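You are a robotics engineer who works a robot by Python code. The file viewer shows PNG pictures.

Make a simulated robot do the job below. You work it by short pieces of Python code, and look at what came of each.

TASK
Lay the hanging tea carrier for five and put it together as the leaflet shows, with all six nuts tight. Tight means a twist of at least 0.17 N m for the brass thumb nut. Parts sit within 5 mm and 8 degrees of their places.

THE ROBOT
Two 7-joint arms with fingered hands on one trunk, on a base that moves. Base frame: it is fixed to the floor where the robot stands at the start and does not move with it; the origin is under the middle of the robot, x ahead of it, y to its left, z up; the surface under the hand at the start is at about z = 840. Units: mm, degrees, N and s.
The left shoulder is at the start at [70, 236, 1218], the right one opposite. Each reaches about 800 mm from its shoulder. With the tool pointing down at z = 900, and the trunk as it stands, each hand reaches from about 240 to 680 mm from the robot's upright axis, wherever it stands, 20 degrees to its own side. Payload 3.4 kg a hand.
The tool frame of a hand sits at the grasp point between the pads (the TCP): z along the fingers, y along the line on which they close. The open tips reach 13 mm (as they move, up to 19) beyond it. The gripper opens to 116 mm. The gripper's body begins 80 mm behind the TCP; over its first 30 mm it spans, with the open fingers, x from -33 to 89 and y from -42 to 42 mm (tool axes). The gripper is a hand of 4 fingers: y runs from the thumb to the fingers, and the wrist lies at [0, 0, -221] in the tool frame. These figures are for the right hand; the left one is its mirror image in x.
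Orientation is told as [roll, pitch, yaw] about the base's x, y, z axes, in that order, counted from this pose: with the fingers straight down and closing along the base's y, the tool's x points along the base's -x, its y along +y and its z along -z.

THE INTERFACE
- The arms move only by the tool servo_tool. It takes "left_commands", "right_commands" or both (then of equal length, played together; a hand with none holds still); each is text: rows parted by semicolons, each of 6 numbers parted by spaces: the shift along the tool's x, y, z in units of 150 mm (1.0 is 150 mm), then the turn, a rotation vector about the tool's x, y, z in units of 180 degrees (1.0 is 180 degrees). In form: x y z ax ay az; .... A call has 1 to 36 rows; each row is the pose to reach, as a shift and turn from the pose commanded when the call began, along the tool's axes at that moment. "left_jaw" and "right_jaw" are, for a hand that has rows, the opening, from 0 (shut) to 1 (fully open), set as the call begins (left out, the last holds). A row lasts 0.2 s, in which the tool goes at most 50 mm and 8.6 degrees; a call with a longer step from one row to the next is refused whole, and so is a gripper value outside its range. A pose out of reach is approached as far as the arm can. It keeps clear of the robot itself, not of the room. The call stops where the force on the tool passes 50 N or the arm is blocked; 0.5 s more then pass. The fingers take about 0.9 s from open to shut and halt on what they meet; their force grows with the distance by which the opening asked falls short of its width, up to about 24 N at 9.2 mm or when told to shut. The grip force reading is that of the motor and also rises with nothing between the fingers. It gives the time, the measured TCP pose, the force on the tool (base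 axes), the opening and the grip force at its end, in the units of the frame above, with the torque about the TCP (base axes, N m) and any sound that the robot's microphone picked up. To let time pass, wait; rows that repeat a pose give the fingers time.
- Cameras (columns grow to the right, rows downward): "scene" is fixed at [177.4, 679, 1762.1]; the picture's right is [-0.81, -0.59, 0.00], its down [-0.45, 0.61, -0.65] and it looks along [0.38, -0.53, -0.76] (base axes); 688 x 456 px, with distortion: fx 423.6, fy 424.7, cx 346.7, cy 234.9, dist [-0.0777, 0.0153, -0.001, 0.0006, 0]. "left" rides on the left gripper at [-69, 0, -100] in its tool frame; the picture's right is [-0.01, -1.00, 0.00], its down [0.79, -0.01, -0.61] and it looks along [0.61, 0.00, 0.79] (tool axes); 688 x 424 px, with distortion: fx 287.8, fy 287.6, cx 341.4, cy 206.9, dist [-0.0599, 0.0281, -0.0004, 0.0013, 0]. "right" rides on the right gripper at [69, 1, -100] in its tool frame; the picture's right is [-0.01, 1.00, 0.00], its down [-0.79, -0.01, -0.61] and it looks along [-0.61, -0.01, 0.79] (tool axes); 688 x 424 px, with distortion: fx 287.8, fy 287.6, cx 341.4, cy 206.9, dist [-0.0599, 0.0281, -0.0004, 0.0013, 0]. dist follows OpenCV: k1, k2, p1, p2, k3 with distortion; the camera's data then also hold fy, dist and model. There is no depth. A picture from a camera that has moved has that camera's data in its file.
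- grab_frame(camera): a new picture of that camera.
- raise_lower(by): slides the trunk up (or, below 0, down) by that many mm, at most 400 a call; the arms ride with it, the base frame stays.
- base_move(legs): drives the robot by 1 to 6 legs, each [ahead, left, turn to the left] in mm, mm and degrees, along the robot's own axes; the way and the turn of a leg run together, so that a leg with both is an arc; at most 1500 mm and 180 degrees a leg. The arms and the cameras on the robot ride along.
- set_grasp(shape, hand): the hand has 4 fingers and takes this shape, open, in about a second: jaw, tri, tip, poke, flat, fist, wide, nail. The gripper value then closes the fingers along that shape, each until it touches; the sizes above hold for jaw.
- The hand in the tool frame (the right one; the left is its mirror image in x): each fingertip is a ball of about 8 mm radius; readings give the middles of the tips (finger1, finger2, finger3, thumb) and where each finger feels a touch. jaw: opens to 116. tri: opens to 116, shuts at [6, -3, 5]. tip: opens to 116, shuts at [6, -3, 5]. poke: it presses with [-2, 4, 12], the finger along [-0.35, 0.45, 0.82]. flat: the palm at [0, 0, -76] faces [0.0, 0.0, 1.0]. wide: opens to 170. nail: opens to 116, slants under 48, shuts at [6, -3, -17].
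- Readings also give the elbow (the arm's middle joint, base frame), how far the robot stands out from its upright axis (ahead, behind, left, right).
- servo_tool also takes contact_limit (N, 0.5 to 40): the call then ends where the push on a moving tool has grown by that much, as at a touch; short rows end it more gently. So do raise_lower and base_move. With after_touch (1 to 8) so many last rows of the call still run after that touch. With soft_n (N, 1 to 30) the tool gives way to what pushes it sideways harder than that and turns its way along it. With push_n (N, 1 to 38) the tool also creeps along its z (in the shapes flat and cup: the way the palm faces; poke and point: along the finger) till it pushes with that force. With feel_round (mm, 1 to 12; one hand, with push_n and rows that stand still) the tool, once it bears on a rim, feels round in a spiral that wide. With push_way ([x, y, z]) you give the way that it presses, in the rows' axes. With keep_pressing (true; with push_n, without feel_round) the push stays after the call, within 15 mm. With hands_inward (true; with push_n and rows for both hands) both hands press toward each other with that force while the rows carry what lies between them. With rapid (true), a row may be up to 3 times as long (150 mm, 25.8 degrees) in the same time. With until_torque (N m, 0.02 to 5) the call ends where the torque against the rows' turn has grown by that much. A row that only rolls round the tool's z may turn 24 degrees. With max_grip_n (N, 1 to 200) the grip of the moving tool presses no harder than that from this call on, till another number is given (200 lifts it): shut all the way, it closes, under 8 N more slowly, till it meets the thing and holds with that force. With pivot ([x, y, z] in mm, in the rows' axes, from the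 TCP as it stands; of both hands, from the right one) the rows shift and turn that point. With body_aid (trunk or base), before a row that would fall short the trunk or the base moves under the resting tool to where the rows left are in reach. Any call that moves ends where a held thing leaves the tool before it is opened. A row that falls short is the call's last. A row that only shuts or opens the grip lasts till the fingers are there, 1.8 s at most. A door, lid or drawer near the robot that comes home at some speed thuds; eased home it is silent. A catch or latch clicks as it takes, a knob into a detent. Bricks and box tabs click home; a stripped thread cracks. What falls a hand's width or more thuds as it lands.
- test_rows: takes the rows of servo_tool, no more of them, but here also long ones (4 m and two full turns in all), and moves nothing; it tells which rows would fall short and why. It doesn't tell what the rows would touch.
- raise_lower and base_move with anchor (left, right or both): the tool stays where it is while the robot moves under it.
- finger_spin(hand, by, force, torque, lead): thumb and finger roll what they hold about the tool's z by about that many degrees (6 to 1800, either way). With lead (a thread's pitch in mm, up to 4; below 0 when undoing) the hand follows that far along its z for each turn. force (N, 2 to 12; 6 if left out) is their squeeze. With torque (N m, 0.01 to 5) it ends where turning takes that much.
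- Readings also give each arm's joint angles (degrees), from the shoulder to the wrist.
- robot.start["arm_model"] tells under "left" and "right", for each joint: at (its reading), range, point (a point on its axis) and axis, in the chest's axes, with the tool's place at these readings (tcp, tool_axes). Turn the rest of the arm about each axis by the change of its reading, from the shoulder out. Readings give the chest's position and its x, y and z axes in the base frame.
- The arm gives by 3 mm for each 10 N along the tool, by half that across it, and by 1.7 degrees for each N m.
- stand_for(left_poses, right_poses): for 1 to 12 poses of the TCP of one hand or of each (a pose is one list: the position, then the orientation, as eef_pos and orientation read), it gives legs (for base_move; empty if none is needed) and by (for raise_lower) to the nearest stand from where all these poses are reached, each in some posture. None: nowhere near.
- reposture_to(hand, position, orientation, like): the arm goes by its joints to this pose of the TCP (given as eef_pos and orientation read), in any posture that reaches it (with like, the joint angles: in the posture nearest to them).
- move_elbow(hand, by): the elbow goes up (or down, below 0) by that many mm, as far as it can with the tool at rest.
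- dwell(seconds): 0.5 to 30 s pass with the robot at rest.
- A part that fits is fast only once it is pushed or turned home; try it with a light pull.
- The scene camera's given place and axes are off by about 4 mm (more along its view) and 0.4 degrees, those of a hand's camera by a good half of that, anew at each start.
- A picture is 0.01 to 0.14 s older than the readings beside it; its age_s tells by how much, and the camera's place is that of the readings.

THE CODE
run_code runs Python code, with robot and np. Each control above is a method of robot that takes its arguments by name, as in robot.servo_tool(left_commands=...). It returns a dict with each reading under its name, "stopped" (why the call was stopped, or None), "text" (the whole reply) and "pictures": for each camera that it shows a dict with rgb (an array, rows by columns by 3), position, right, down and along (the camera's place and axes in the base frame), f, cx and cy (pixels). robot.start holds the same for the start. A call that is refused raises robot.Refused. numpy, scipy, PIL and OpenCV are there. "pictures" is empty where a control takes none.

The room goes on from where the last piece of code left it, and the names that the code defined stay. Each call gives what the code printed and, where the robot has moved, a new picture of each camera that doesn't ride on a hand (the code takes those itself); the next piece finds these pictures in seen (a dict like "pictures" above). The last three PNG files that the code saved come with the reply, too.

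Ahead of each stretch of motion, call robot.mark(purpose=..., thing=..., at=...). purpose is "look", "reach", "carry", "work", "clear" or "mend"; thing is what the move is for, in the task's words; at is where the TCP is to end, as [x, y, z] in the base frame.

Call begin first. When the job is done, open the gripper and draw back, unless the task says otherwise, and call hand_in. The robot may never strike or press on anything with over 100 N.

Request:
begin()

```text
The code runs in /workdir/runs/start0.
time: 0.0
left_eef_pos: [431.8, 281.1, 1150.1]
left_orientation: [-0.2, 0.0, 0.1]
left_ft_force: [1.1, 0.3, -0.2]
left_wrist_torque: [0.0, 0.01, 0.02]
left_grip_width: 116.1
left_finger_force: 0.1
left_shape: jaw
left_fingertips: [[-19.9, 66.9, 4.8], [18.5, 65.9, 5.4], [19.4, -65.8, 5.1], [-18.8, -66.2, 5.2]]
left_joint angles: [93.6, 61.3, -66.1, 106.4, 100.0, -115.2, 137.7]
left_elbow: [223.4, 463.0, 1239.6]
right_eef_pos: [519.4, -158.9, 1186.8]
right_orientation: [0.1, 0.1, 0.0]
right_ft_force: [0.2, 0.8, 0.3]
right_wrist_torque: [0.0, -0.01, 0.01]
right_grip_width: 115.9
right_finger_force: 0.0
right_shape: jaw
right_fingertips: [[19.2, 66.2, 5.0], [-19.3, 66.3, 4.9], [-18.7, -66.6, 4.9], [19.2, -66.4, 5.3]]
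right_joint angles: [102.2, 29.7, -73.0, 75.9, -84.7, 114.7, 138.9]
right_elbow: [314.0, -348.7, 1279.5]
trunk travel left (down, up): [-725.0, 215.0]
robot x, y, heading: [-0.3, 0.7, 0.1]
stands out: [569.0, 263.0, 536.0, 421.0]
chest position: [3.4, 1.5, 1218.9]
chest axes: [[1.0, 0.0, -0.003], [0.0, 1.0, -0.0006], [0.003, 0.0006, 1.0]]
at 0 s; pictures: scene
```

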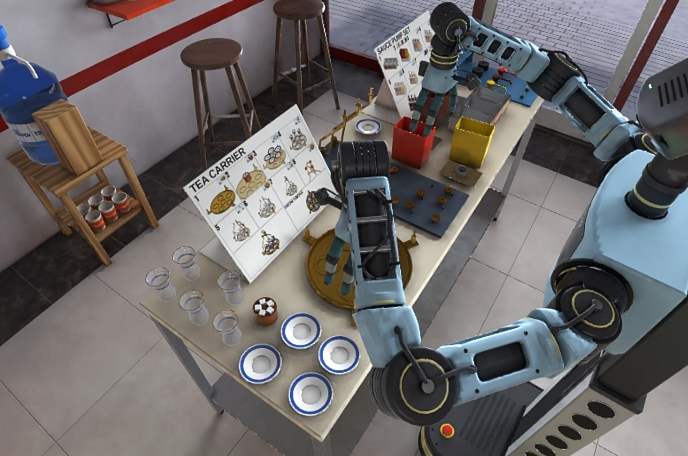

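```python
from PIL import Image
import cv2, json
print(robot.start.keys())
def save(p,name,scale=1):
    im=Image.fromarray(p['rgb'])
    if scale!=1: im=im.resize((int(im.width*scale),int(im.height*scale)),Image.LANCZOS)
    im.save(name)
P={}
for c in ['scene','left','right']:
    r=robot.grab_frame(camera=c)
    p=r['pictures'][c]; P[c]=p
    print(c,{k:v for k,v in p.items() if k!='rgb'})
    save(p,c+'0.png',2)
print(r['text'])
print(robot.start['arm_model'])
```

```text
dict_keys(['stopped', 'text', 'time', 'left_eef_pos', 'left_orientation', 'left_ft_force', 'left_wrist_torque', 'left_grip_width', 'left_finger_force', 'left_shape', 'left_fingertips', 'left_joint angles', 'left_elbow', 'right_eef_pos', 'right_orientation', 'right_ft_force', 'right_wrist_torque', 'right_grip_width', 'right_finger_force', 'right_shape', 'right_fingertips', 'right_joint angles', 'right_elbow', 'trunk travel left (down, up)', 'robot x, y, heading', 'stands out', 'chest position', 'chest axes', 'pictures', 'arm_model'])
scene {'position': array([ 177.4,  679. , 1762.1]), 'right': array([-0.81  , -0.5864,  0.    ]), 'down': array([-0.445 ,  0.6147, -0.6513]), 'along': array([ 0.3819, -0.5276, -0.7588]), 'f': 423.6, 'cx': 346.7, 'cy': 234.9, 'fy': 424.7, 'dist': array([-0.0777,  0.0153, -0.001 ,  0.0006,  0.    ]), 'model': 'radial', 'age_s': 0.035}
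left {'position': array([ 501.6,  282.2, 1251. ]), 'right': array([ 0.0098, -0.9999,  0.0012]), 'down': array([-0.7931, -0.0071,  0.609 ]), 'along': array([-0.609 , -0.0069, -0.7932]), 'f': 287.8, 'cx': 341.4, 'cy': 206.9, 'fy': 287.6, 'dist': array([-0.0599,  0.0281, -0.0004,  0.0013,  0.    ]), 'model': 'radial', 'age_s': 0.052}
right {'position': array([ 451. , -159.5, 1288.3]), 'right': array([ 0.0094,  1.    , -0.0019]), 'down': array([ 0.7954, -0.0063,  0.6061]), 'along': array([ 0.606 , -0.0072, -0.7955]), 'f': 287.8, 'cx': 341.4, 'cy': 206.9, 'fy': 287.6, 'dist': array([-0.0599,  0.0281, -0.0004,  0.0013,  0.    ]), 'model': 'radial', 'age_s': 0.025}
taken
{'left': {'at': [93.63, 61.33, -66.13, 106.41, 99.96, -115.21, 137.74], 'range': [[-66.0, 170.0], [-23.0, 147.0], [-147.0, 147.0], [2.0, 144.0], [-164.0, 164.0], [-115.0, 115.0], [-172.0, 172.0]], 'point': [[66.4, 168.5, 0.4], [66.4, 235.4, 0.4], [105.7, 307.4, 3.1], [219.5, 462.8, 22.3], [297.9, 418.4, 68.6], [423.2, 280.3, 157.1], [423.4, 280.4, 102.1]], 'axis': [[0.0, -1.0, -0.0006], [-0.0663, -0.0006, 0.9978], [-0.4787, -0.8774, -0.0323], [0.4148, -0.1936, -0.8891], [-0.6071, 0.6689, -0.4289], [-0.7393, -0.6734, -0.0039], [-0.0051, -0.0001, 1.0]], 'slides': [False, False, False, False, False, False, False], 'tcp': [424.3, 280.4, -64.3], 'tool_axes': [[-1.0, -0.0011, -0.0051], [-0.0011, 1.0, 0.0001], [0.0051, 0.0001, -1.0]]}, 'right': {'at': [102.21, 29.75, -73.04, 75.95, -84.74, 114.67, 138.95], 'range': [[-66.0, 170.0], [-23.0, 147.0], [-147.0, 147.0], [2.0, 144.0], [-164.0, 164.0], [-115.0, 115.0], [-172.0, 172.0]], 'point': [[66.4, -169.9, 0.2], [66.4, -236.8, 0.2], [136.0, -277.5, 15.4], [309.8, -348.7, 62.1], [388.4, -301.8, 105.4], [511.2, -160.4, 192.2], [511.5, -160.4, 137.2]], 'axis': [[0.0, -1.0,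 -0.0006], [0.2143, 0.0005, -0.9768], [0.848, -0.4963, 0.1858], [-0.3464, -0.2538, 0.9031], [0.595, 0.6849, 0.4206], [-0.7539, 0.6569, -0.0031], [0.0047, 0.0007, -1.0]], 'slides': [False, False, False, False, False, False, False], 'tcp': [512.2, -160.3, -29.2], 'tool_axes': [[-1.0, 0.0003, -0.0047], [0.0002, 1.0, 0.0007], [0.0047, 0.0007, -1.0]]}}
at 0 s; pictures: scene0.png, left0.png, right0.png
```

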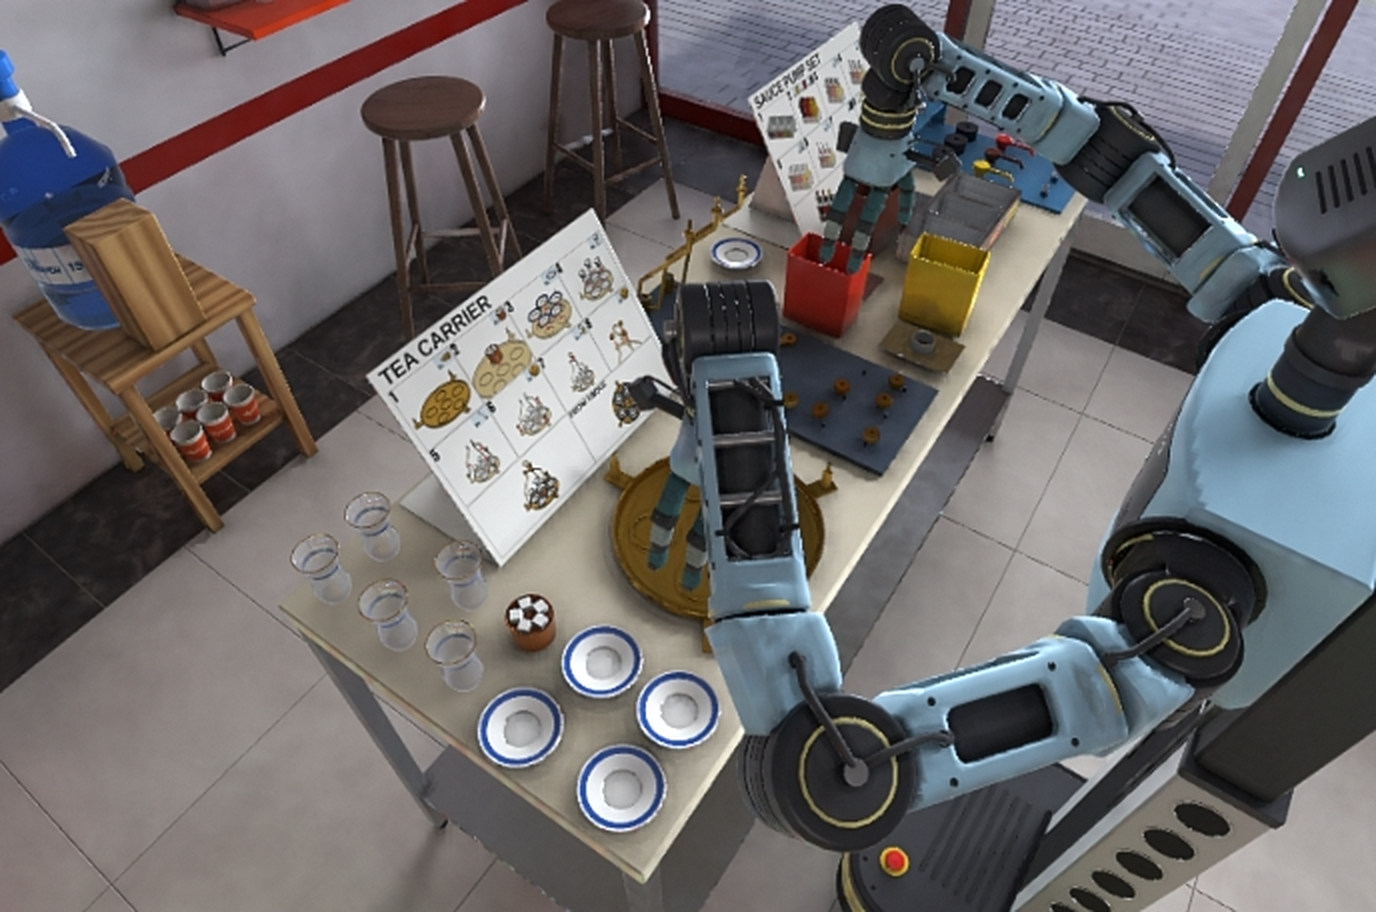

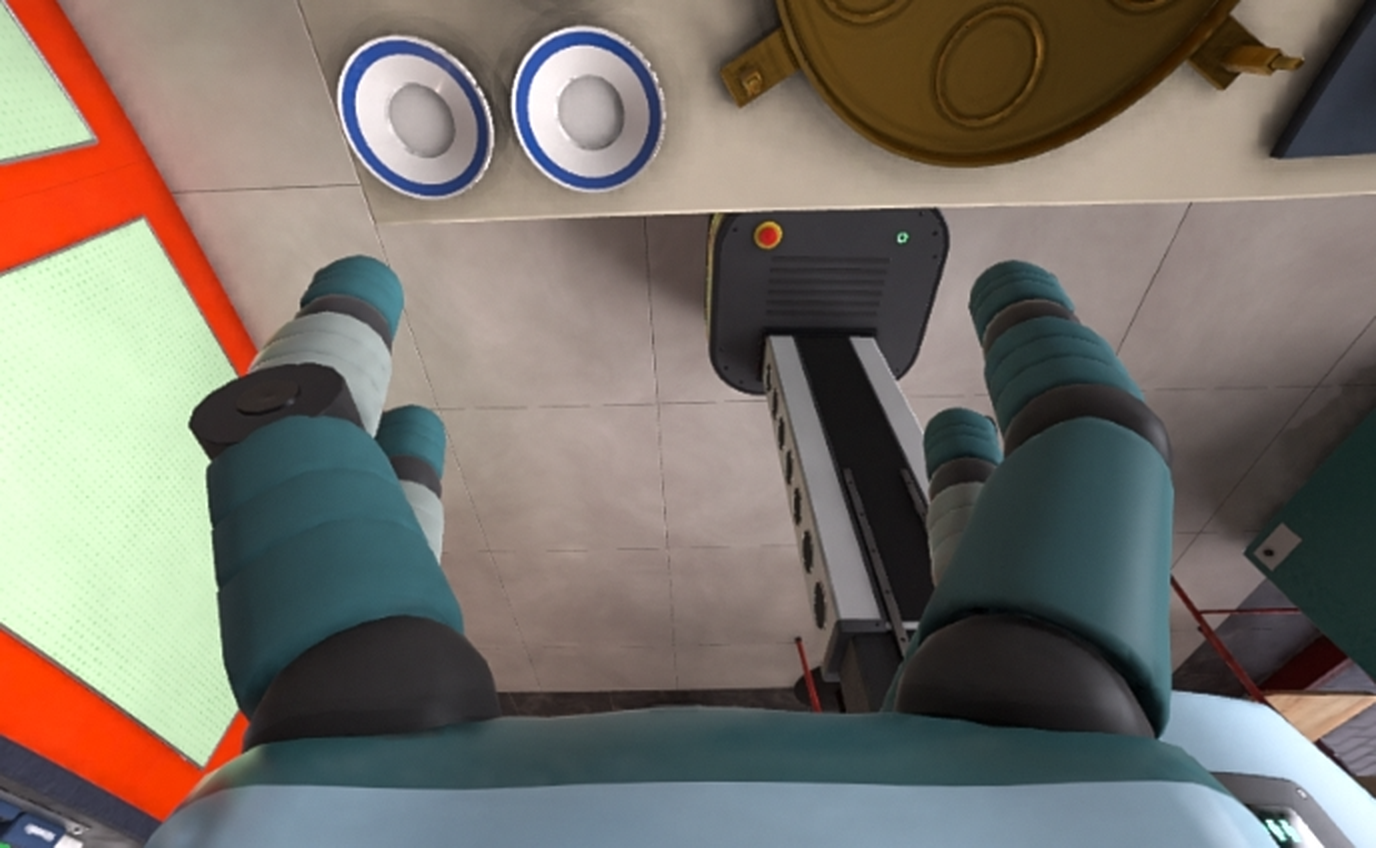

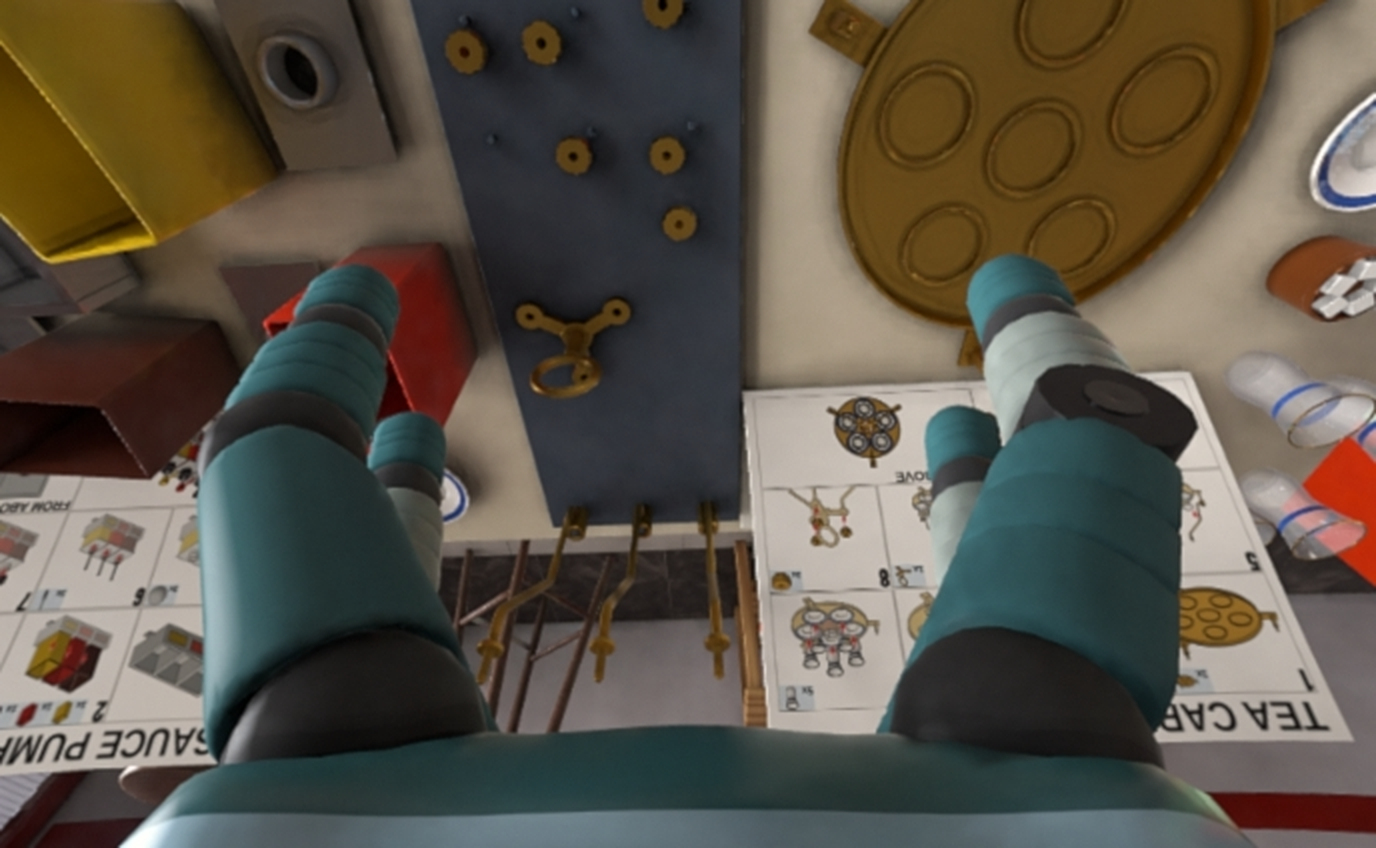

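```python
def avg(c,n=8):
    acc=0
    for i in range(n):
        p=robot.grab_frame(camera=c)['pictures'][c]
        acc=acc+p['rgb'].astype(np.float32)
    p=dict(p); p['rgb']=np.clip(acc/n+0.5,0,255).astype(np.uint8); p['flt']=acc/n
    return p
S0=avg('scene'); R0=avg('right'); L0=avg('left')
def crop(p,x0,y0,x1,y1,s,name,rot=0):
    im=Image.fromarray(p['rgb'][y0:y1,x0:x1]).resize((int((x1-x0)*s),int((y1-y0)*s)),Image.BICUBIC)
    if rot: im=im.rotate(rot,expand=True)
    im.save(name)
src=np.float32([[367,377],[595,209],[700,405],[500,567]])/2
H=cv2.getPerspectiveTransform(src,np.float32([[0,0],[1400,0],[1400,1000],[0,1000]]))
w=cv2.warpPerspective(S0['rgb'],H,(1400,1000),flags=cv2.INTER_CUBIC)
Image.fromarray(w).save('a.png')
crop(R0,360,170,688,380,4,'b.png',180)
crop(R0,200,0,400,350,4,'c.png',180)
```

```text
at 0 s; pictures: a.png, b.png, c.png
```

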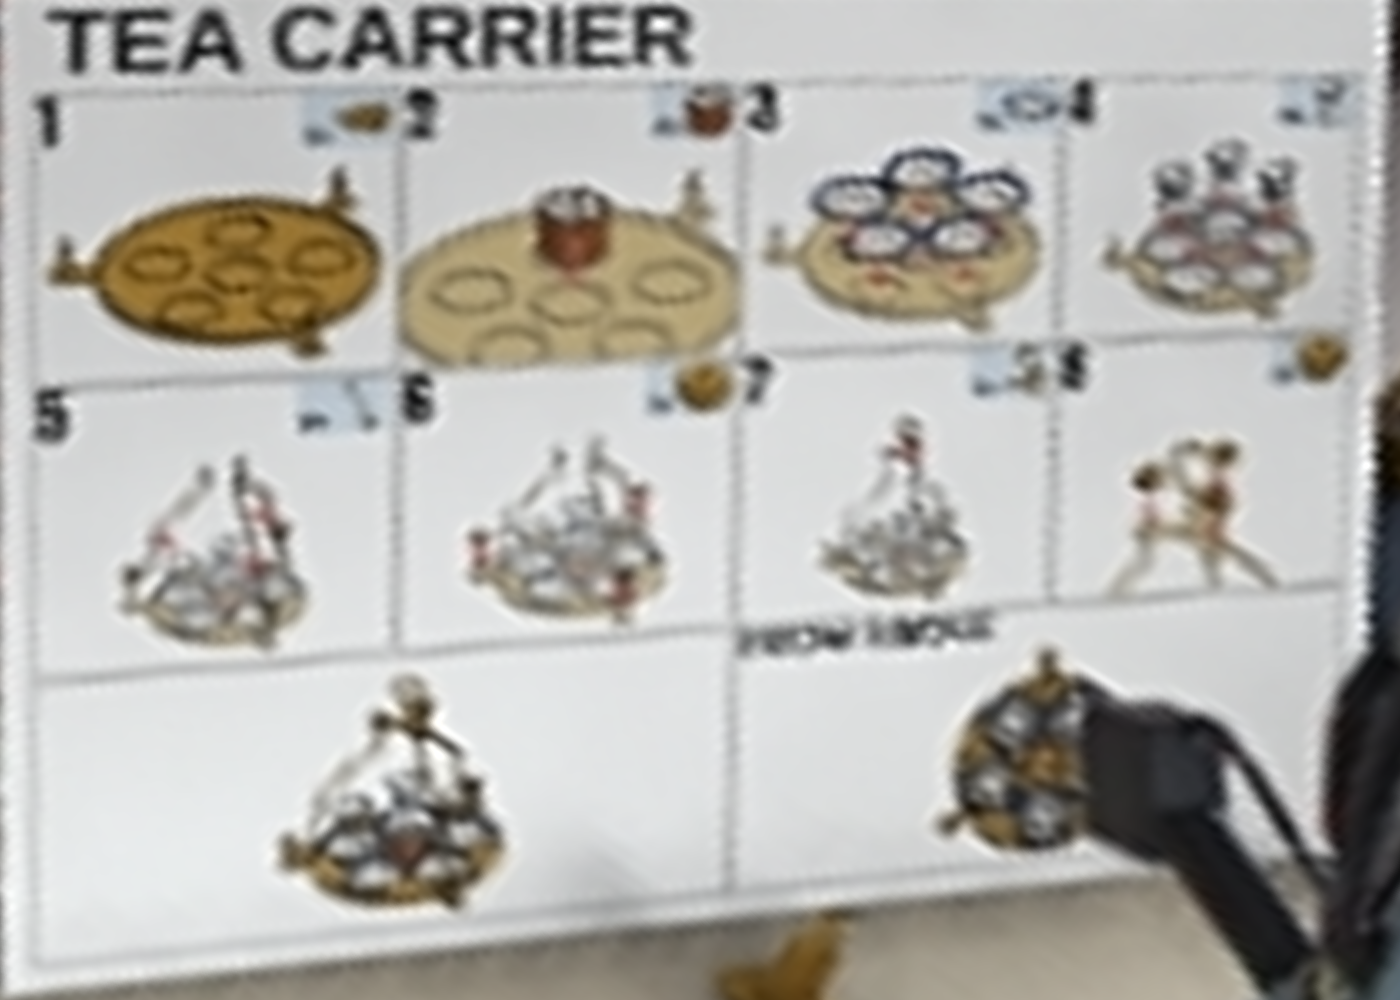

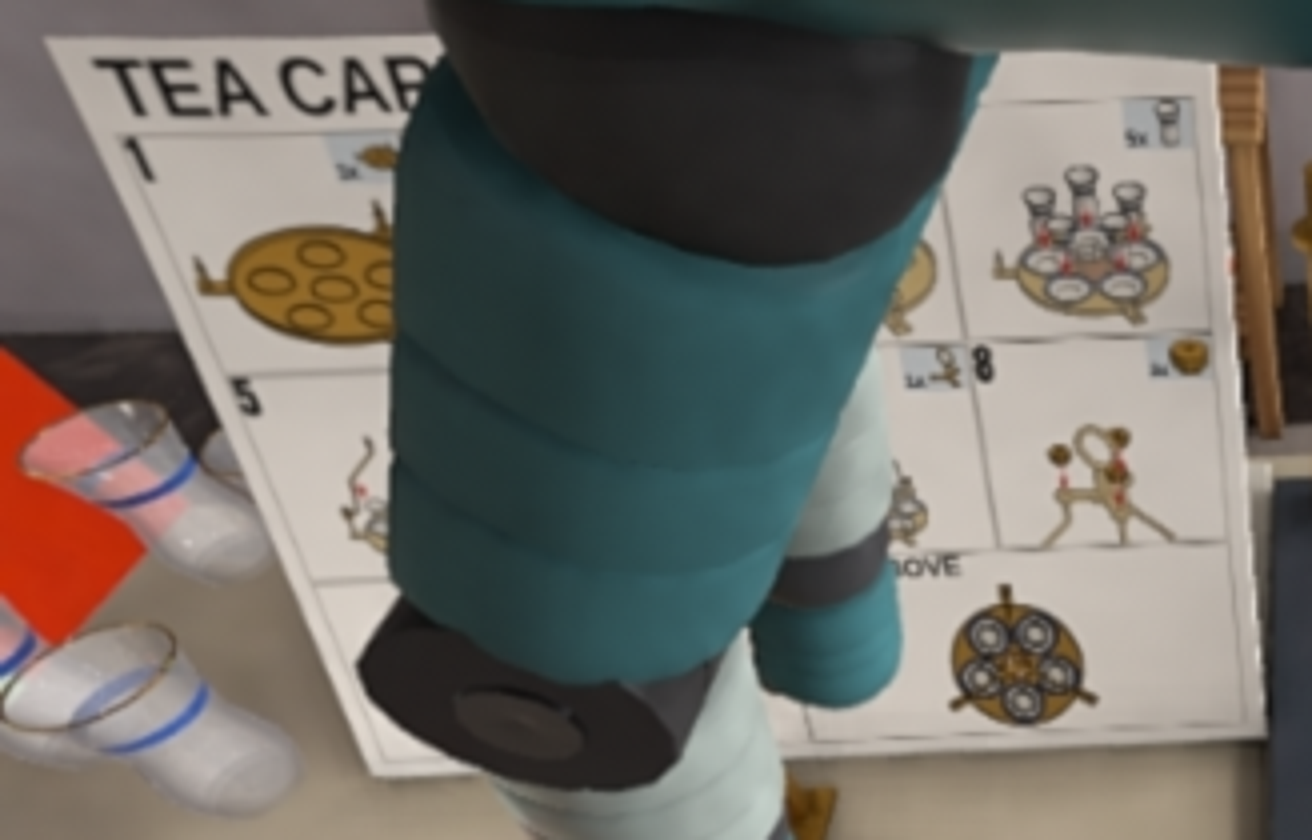

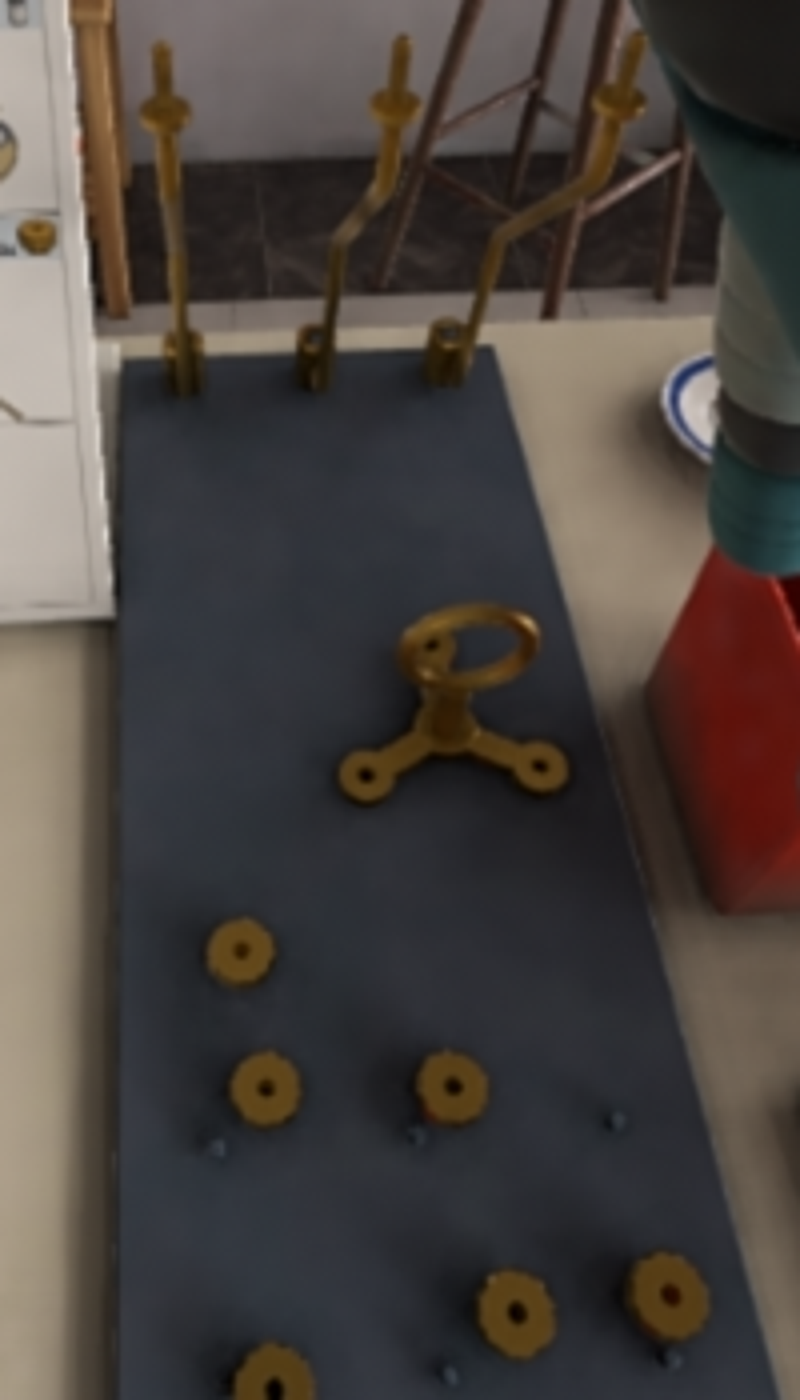

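```python
from scipy.spatial.transform import Rotation as Rot
from scipy.optimize import least_squares
np.set_printoptions(precision=2,suppress=True,linewidth=150)
def Kof(p): return np.array([[p['f'],0,p['cx']],[0,p['fy'],p['cy']],[0,0,1.]])
def Rof(p):
    M=np.array([p['right'],p['down'],p['along']],float)
    u,s,vt=np.linalg.svd(M); return u@vt
def proj(p,X):
    X=np.asarray(X,float); sh=X.shape[:-1]
    c=(X.reshape(-1,3)-p['position'])@Rof(p).T
    x=c[:,0]/c[:,2]; y=c[:,1]/c[:,2]
    k1,k2,p1,p2,k3=p['dist']; r2=x*x+y*y
    f=1+k1*r2+k2*r2*r2+k3*r2**3
    xd=x*f+2*p1*x*y+p2*(r2+2*x*x); yd=y*f+p1*(r2+2*y*y)+2*p2*x*y
    uv=np.stack([p['f']*xd+p['cx'],p['fy']*yd+p['cy']],-1)
    uv[c[:,2]<=0]=-1e4
    return uv.reshape(sh+(2,))
def ray(p,uv):
    uv=np.asarray(uv,float).reshape(-1,1,2)
    n=cv2.undistortPointsIter(uv,Kof(p),np.asarray(p['dist'],float),None,None,(cv2.TERM_CRITERIA_COUNT|cv2.TERM_CRITERIA_EPS,50,1e-9)).reshape(-1,2)
    d=np.c_[n,np.ones(len(n))]@Rof(p)
    return d/np.linalg.norm(d,axis=1,keepdims=True)
def onz(p,uv,z):
    d=ray(p,uv); t=(z-p['position'][2])/d[:,2]
    o=p['position']+d*t[:,None]
    return o[0] if np.ndim(uv)==1 else o
def tri(obs):
    A=np.zeros((3,3)); b=np.zeros(3)
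    for p,uv in obs:
        d=ray(p,uv)[0]; M=np.eye(3)-np.outer(d,d); A+=M; b+=M@p['position']
    X=np.linalg.solve(A,b)
    return X,[np.round(proj(p,X)-np.array(uv),1).tolist() for p,uv in obs]
def ortho(p,z,x0,x1,y0,y1,s=2,name=None,grid=50):
    # up = +x , left = +y
    xs=np.arange(x1,x0,-1/s); ys=np.arange(y1,y0,-1/s)
    Y,X=np.meshgrid(ys,xs)
    uv=proj(p,np.stack([X,Y,np.full_like(X,z)],-1)).astype(np.float32)
    im=cv2.remap(p['rgb'],uv[...,0],uv[...,1],cv2.INTER_CUBIC)
    if grid:
        im=im.copy()
        for x in np.arange(np.ceil(x0/grid)*grid,x1,grid):
            r=int(round((x1-x)*s)); im[min(r,im.shape[0]-1),::4]=(0,255,0); cv2.putText(im,str(int(x)),(2,r-2),0,0.45,(255,255,0),1)
        for y in np.arange(np.ceil(y0/grid)*grid,y1,grid):
            c=int(round((y1-y)*s)); im[::4,min(c,im.shape[1]-1)]=(0,255,0); cv2.putText(im,str(int(y)),(c+2,12),0,0.45,(255,255,0),1)
    if name: Image.fromarray(im).save(name)
    return im
ortho(S0,840,230,950,-500,620,1.3,'a.png')
ortho(R0,840,230,950,-500,620,1.3,'b.png')
ortho(L0,840,230,500,-200,620,1.7,'c.png')
```

```text
at 0 s; pictures: a.png, b.png, c.png
```

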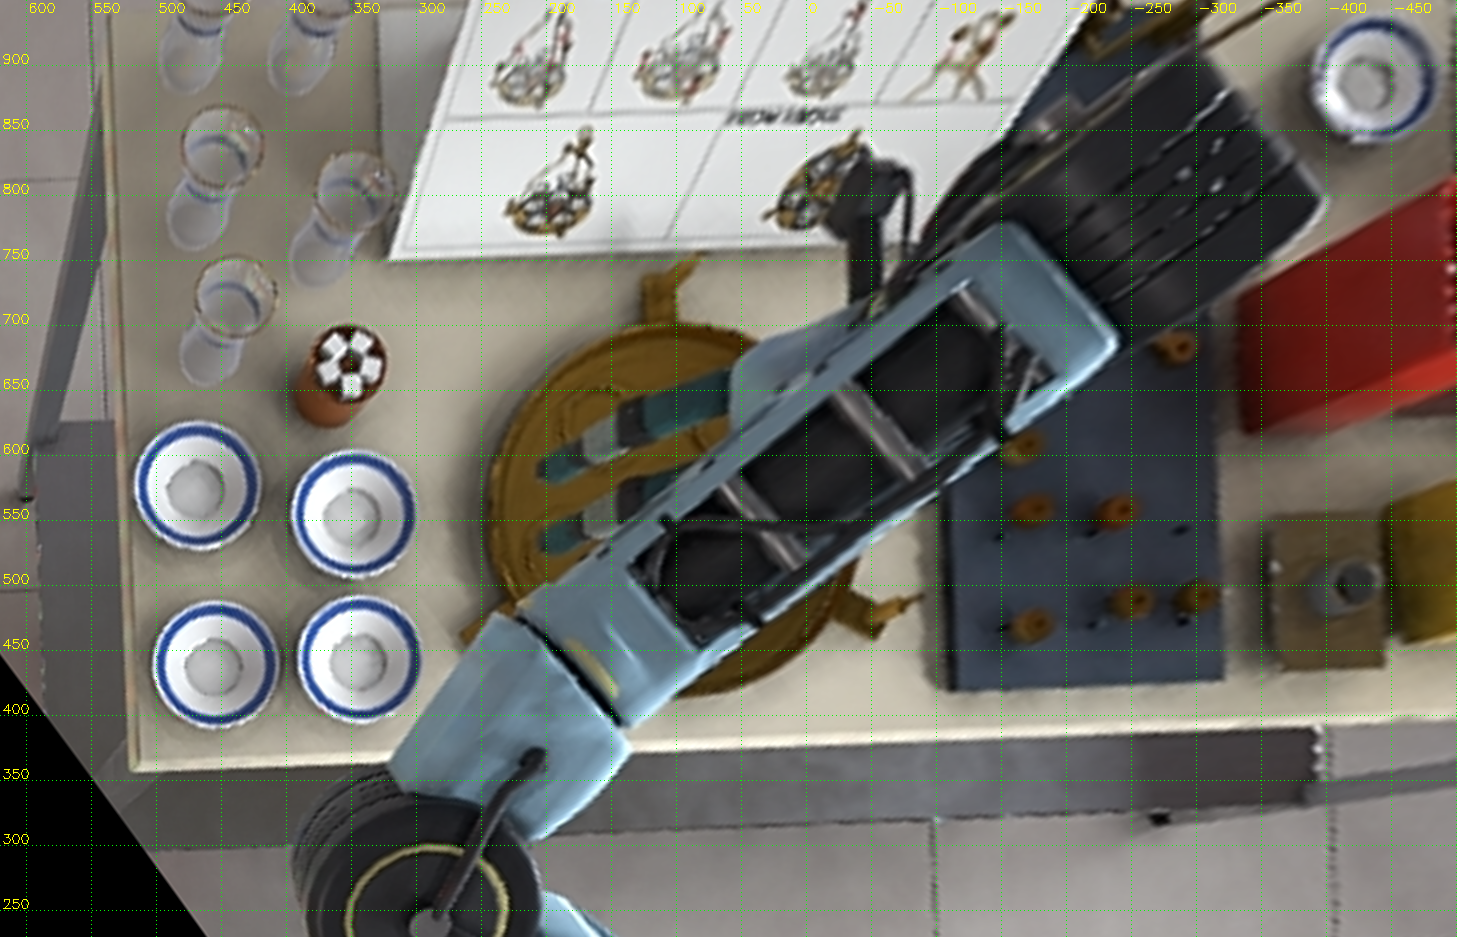

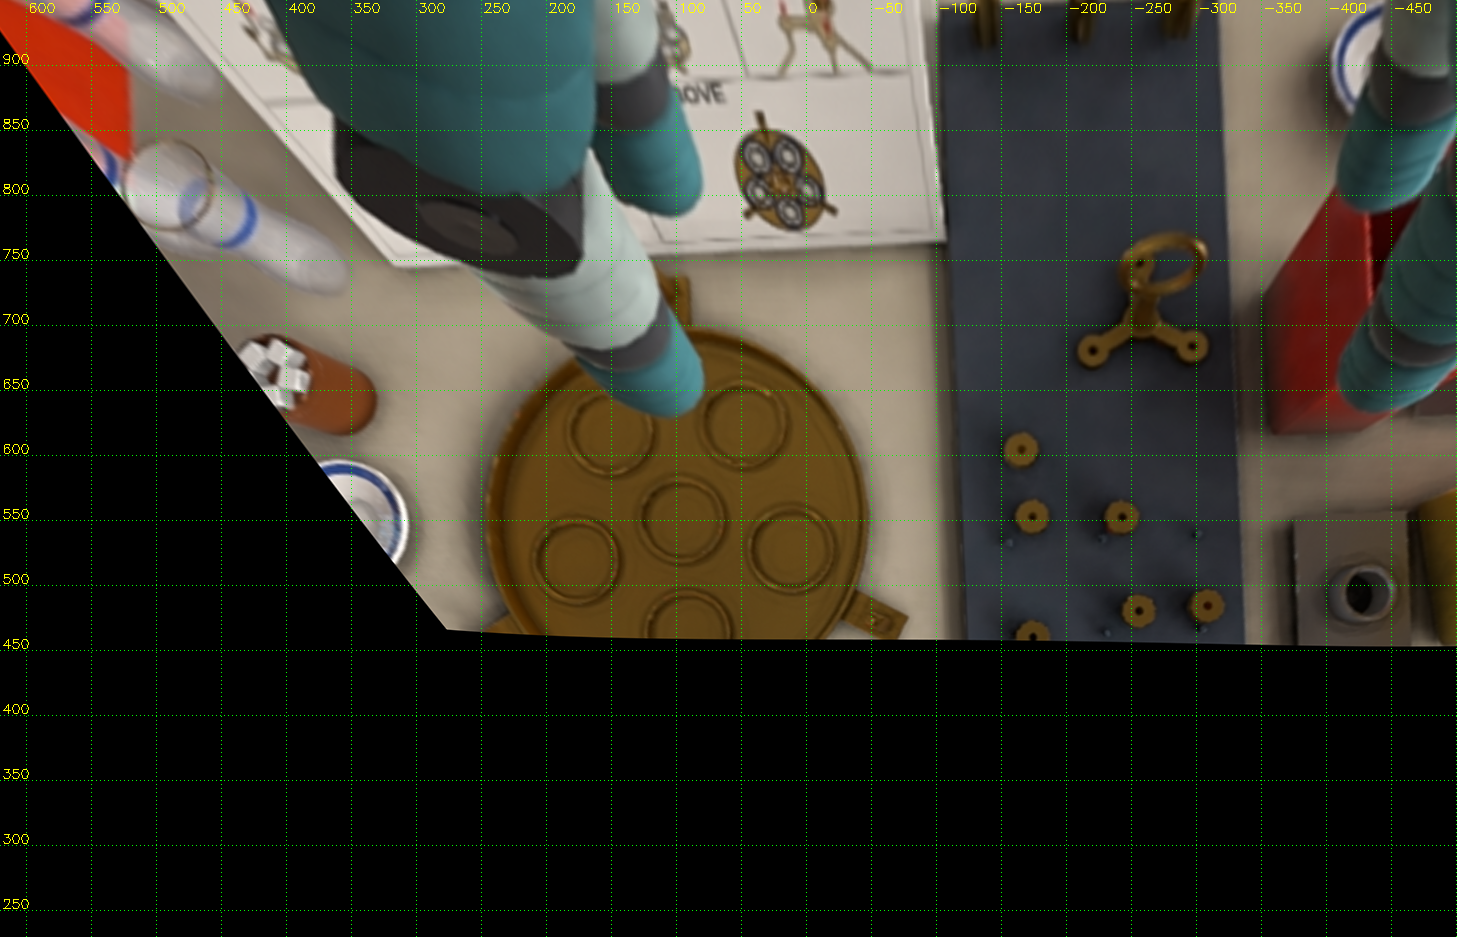

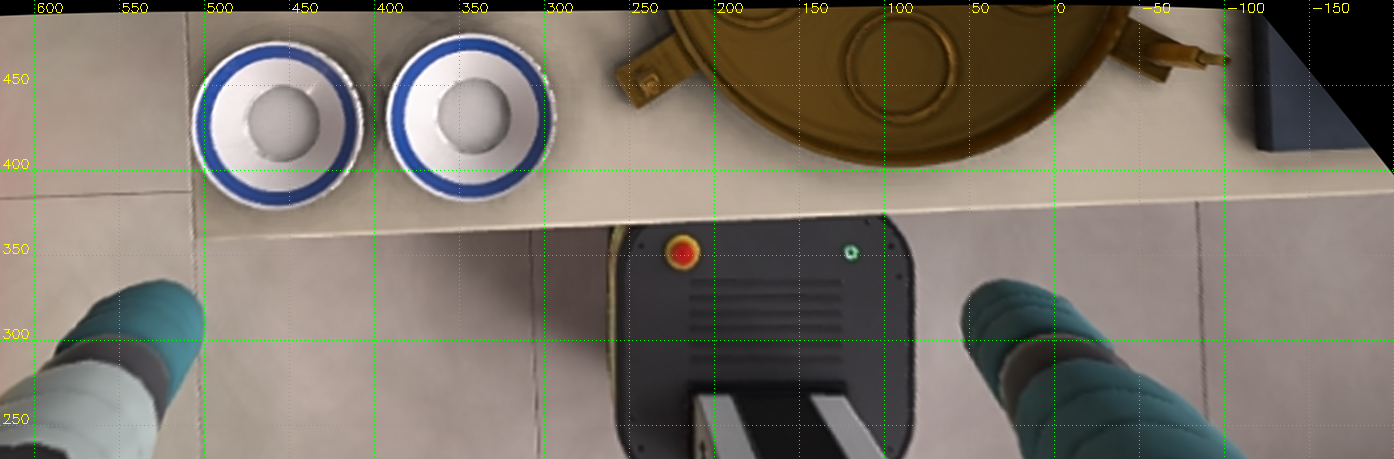

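```python
print(tri([(L0,(768/2,235/2)),(S0,(894/2,860/2))]))
crop(S0,130,230,560,456,3.2,'a.png')
crop(S0,130,230,380,430,5.5,'b.png')
crop(S0,300,70,490,260,6,'c.png')
```

```text
(array([141.48, 132.96, 253.99]), [[-1.7, -1.2], [1.9, -1.1]])
at 0 s; pictures: a.png, b.png, c.png
```

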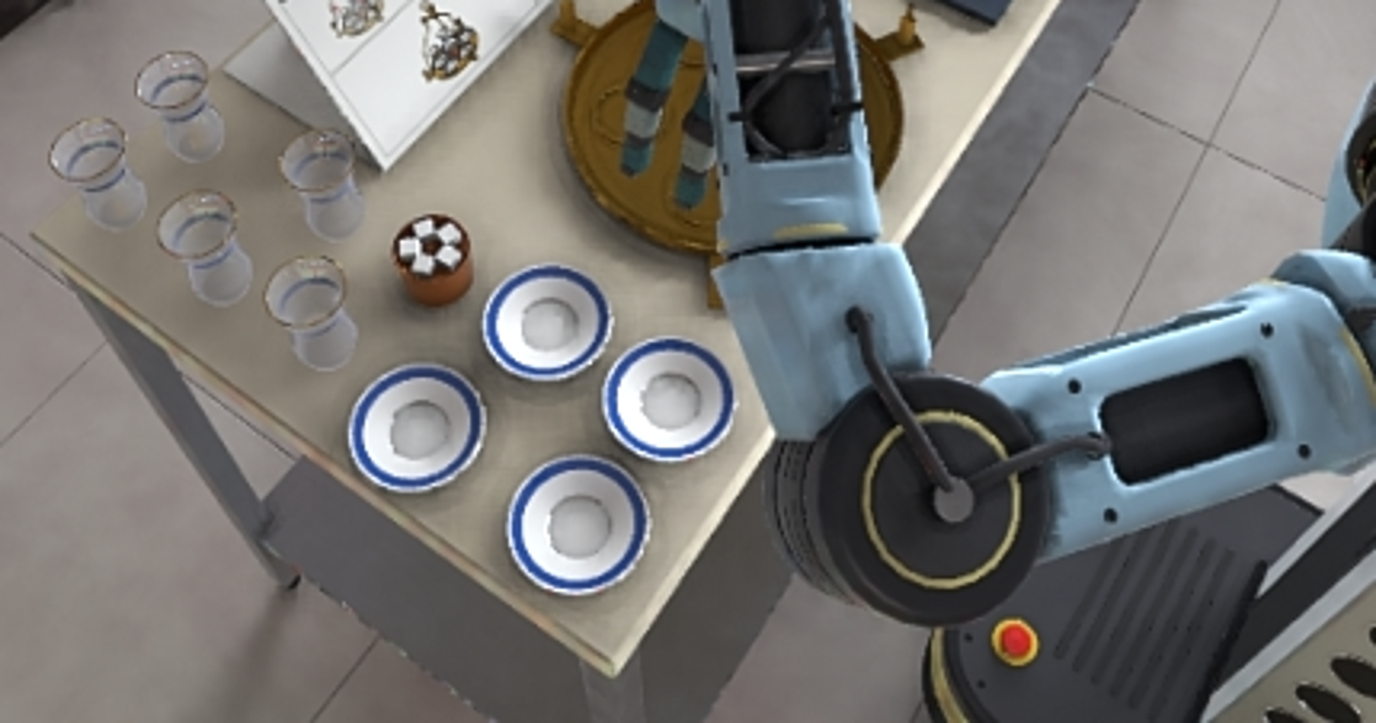

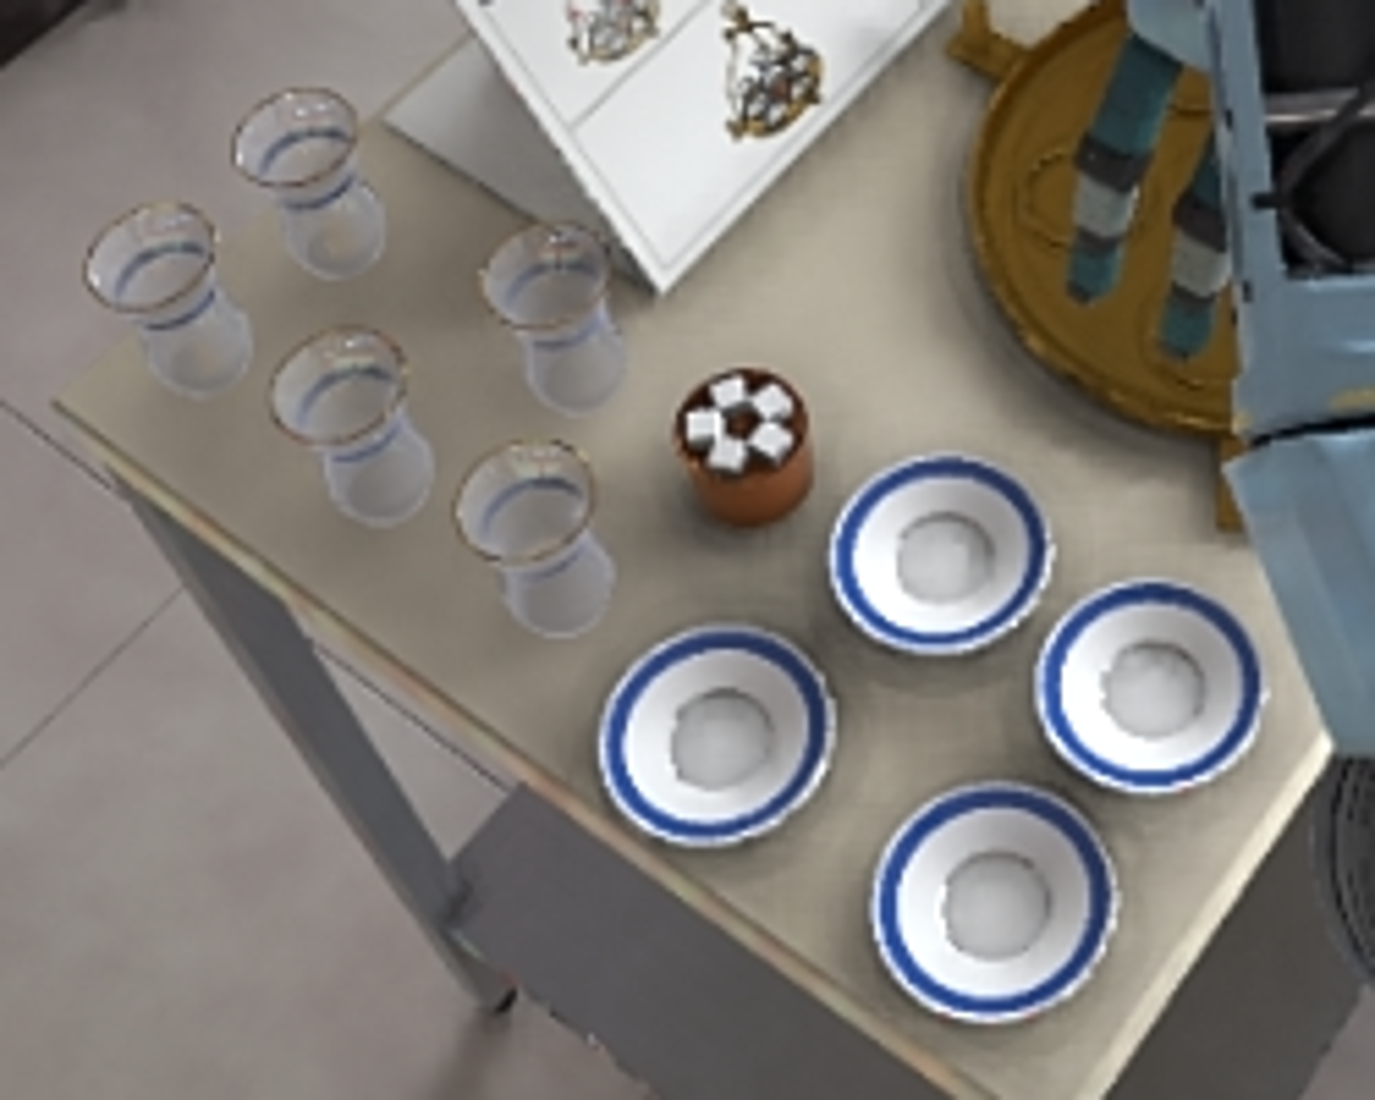

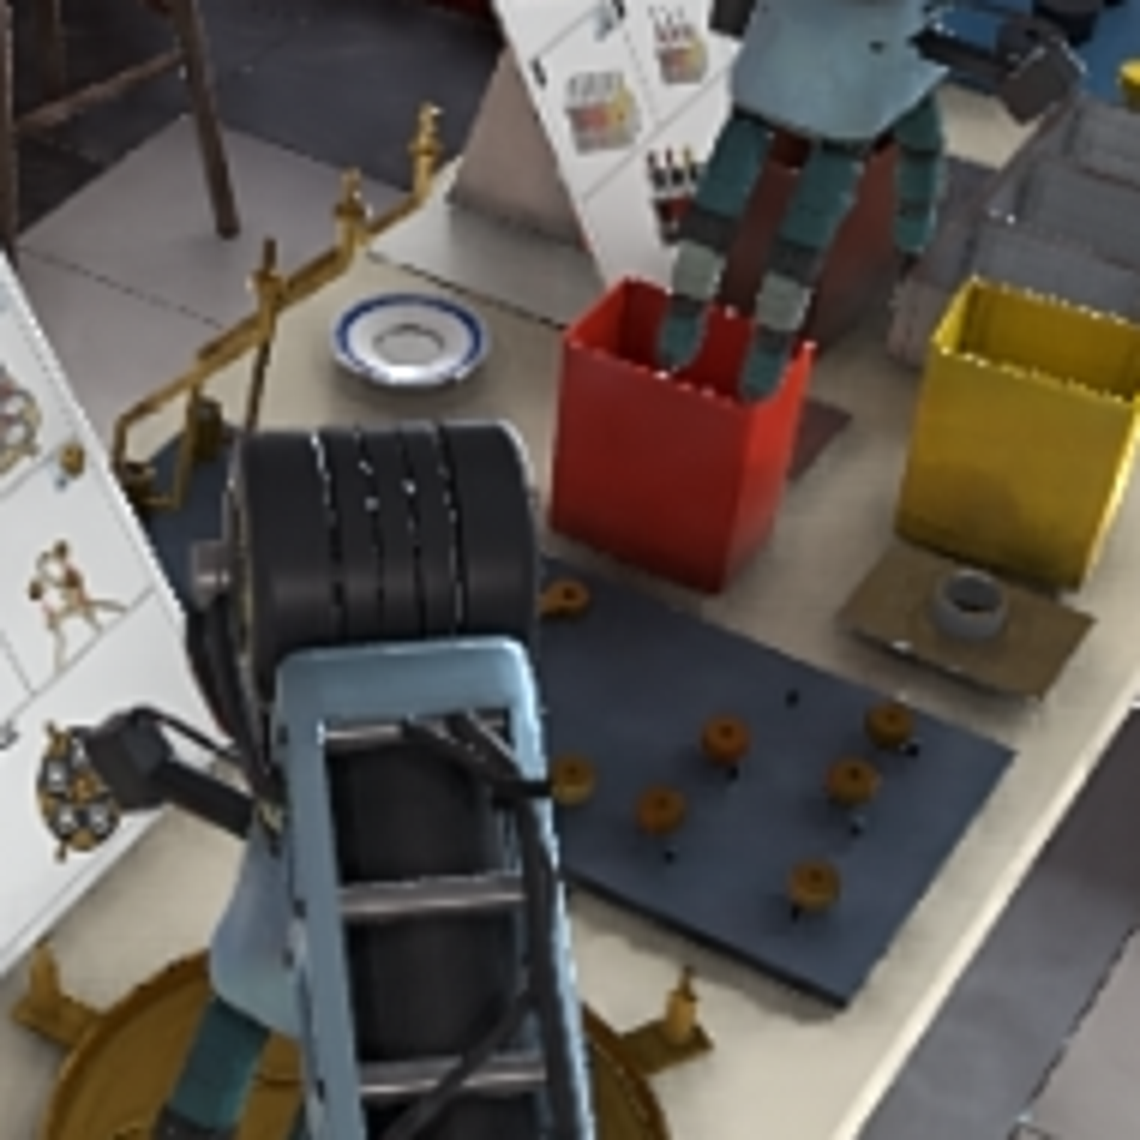

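```python
def cs(x0,y0,s): return lambda u,v:(x0+u/s-0.5,y0+v/s-0.5)
sc=cs(300,70,6); rc=lambda u,v:(400-u/4-0.5,350-v/4-0.5)
for n,a,b in [('tip1',(270,240),(162,42)),('tip2',(353,172),(402,35)),('tip3',(428,105),(637,33)),
 ('col1',(266,282),(165,112)),('col2',(350,213),(395,104)),('col3',(425,150),(619,102)),
 ('knee2',(200,362),(338,245)),('knee1',(122,420),(176,250)),('sock3',(205,405),(448,330)),
 ('nutA',(572,772),(241,951)),('nutB',(662,802),(266,1088)),('nutC',(726,732),(453,1086)),('nutD',(853,772),(517,1311)),('nutE',(892,716),(671,1295)),('nutF',(815,877),(274,1388)),
 ('pin',(792,695),(616,1120)),('hubhole',(568,594),(540,766))]:
    print(n,tri([(S0,sc(*a)),(R0,rc(*b))]))
print('post R tip',tri([(S0,sc(690,968)),(L0,(1302/2-.5,63/2-.5)),(R0,(846/2-.5,24/2-.5))]))
a=ortho(S0,250,-350,700,-400,600,0.8); b=ortho(L0,250,-350,700,-400,600,0.8)
Image.fromarray(np.hstack([a,b])).save('a.png')
ortho(S0,150,0,1100,-700,700,0.9,'b.png');
```

```text
tip1 (array([ 779.24, -140.72, 1111.16]), [[-0.3, -1.5], [1.1, -3.6]])
tip2 (array([ 782.21, -212.01, 1111.01]), [[-0.2, -1.8], [1.8, -4.2]])
tip3 (array([ 787.21, -284.51, 1110.21]), [[0.0, -1.7], [2.1, -3.7]])
col1 (array([ 781.8 , -140.72, 1087.15]), [[-0.3, -1.3], [0.8, -3.0]])
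col2 (array([ 784.36, -212.94, 1087.26]), [[-0.2, -1.7], [1.5, -3.8]])
col3 (array([ 788.9 , -285.58, 1085.28]), [[-0.1, -1.9], [2.2, -4.1]])
knee2 (array([ 877.61, -210.57,  963.26]), [[-0.4, -1.4], [0.7, -2.5]])
knee1 (array([ 872.22, -138.61,  968.13]), [[-0.2, -0.6], [0.2, -1.0]])
sock3 (array([ 930.4 , -281.56,  868.97]), [[-0.3, -0.9], [0.4, -1.5]])
nutA (array([ 603.81, -164.97,  846.26]), [[0.4, 0.3], [0.1, 1.0]])
nutB (array([ 554.06, -173.08,  846.91]), [[0.7, 0.4], [0.4, 1.8]])
nutC (array([ 554.78, -241.84,  842.5 ]), [[0.7, 0.3], [0.5, 1.8]])
nutD (array([ 484.56, -253.48,  844.84]), [[1.4, 0.3], [1.5, 3.4]])
nutE (array([ 488.27, -306.45,  842.21]), [[1.4, 0.2], [1.8, 3.4]])
nutF (array([ 464.43, -172.59,  848.17]), [[1.3, 0.3], [1.1, 3.6]])
pin (array([ 545.74, -304.41,  826.85]), [[1.0, 0.3], [0.9, 2.3]])
hubhole (array([ 689.26, -299.79,  830.11]), [[-0.0, -0.0], [-0.0, -0.0]])
post R tip (array([472.31, -61.55, 880.  ]), [[2.6, -0.2], [-1.1, -3.7], [1.6, 2.7]])
at 0 s; pictures: a.png, b.png
```

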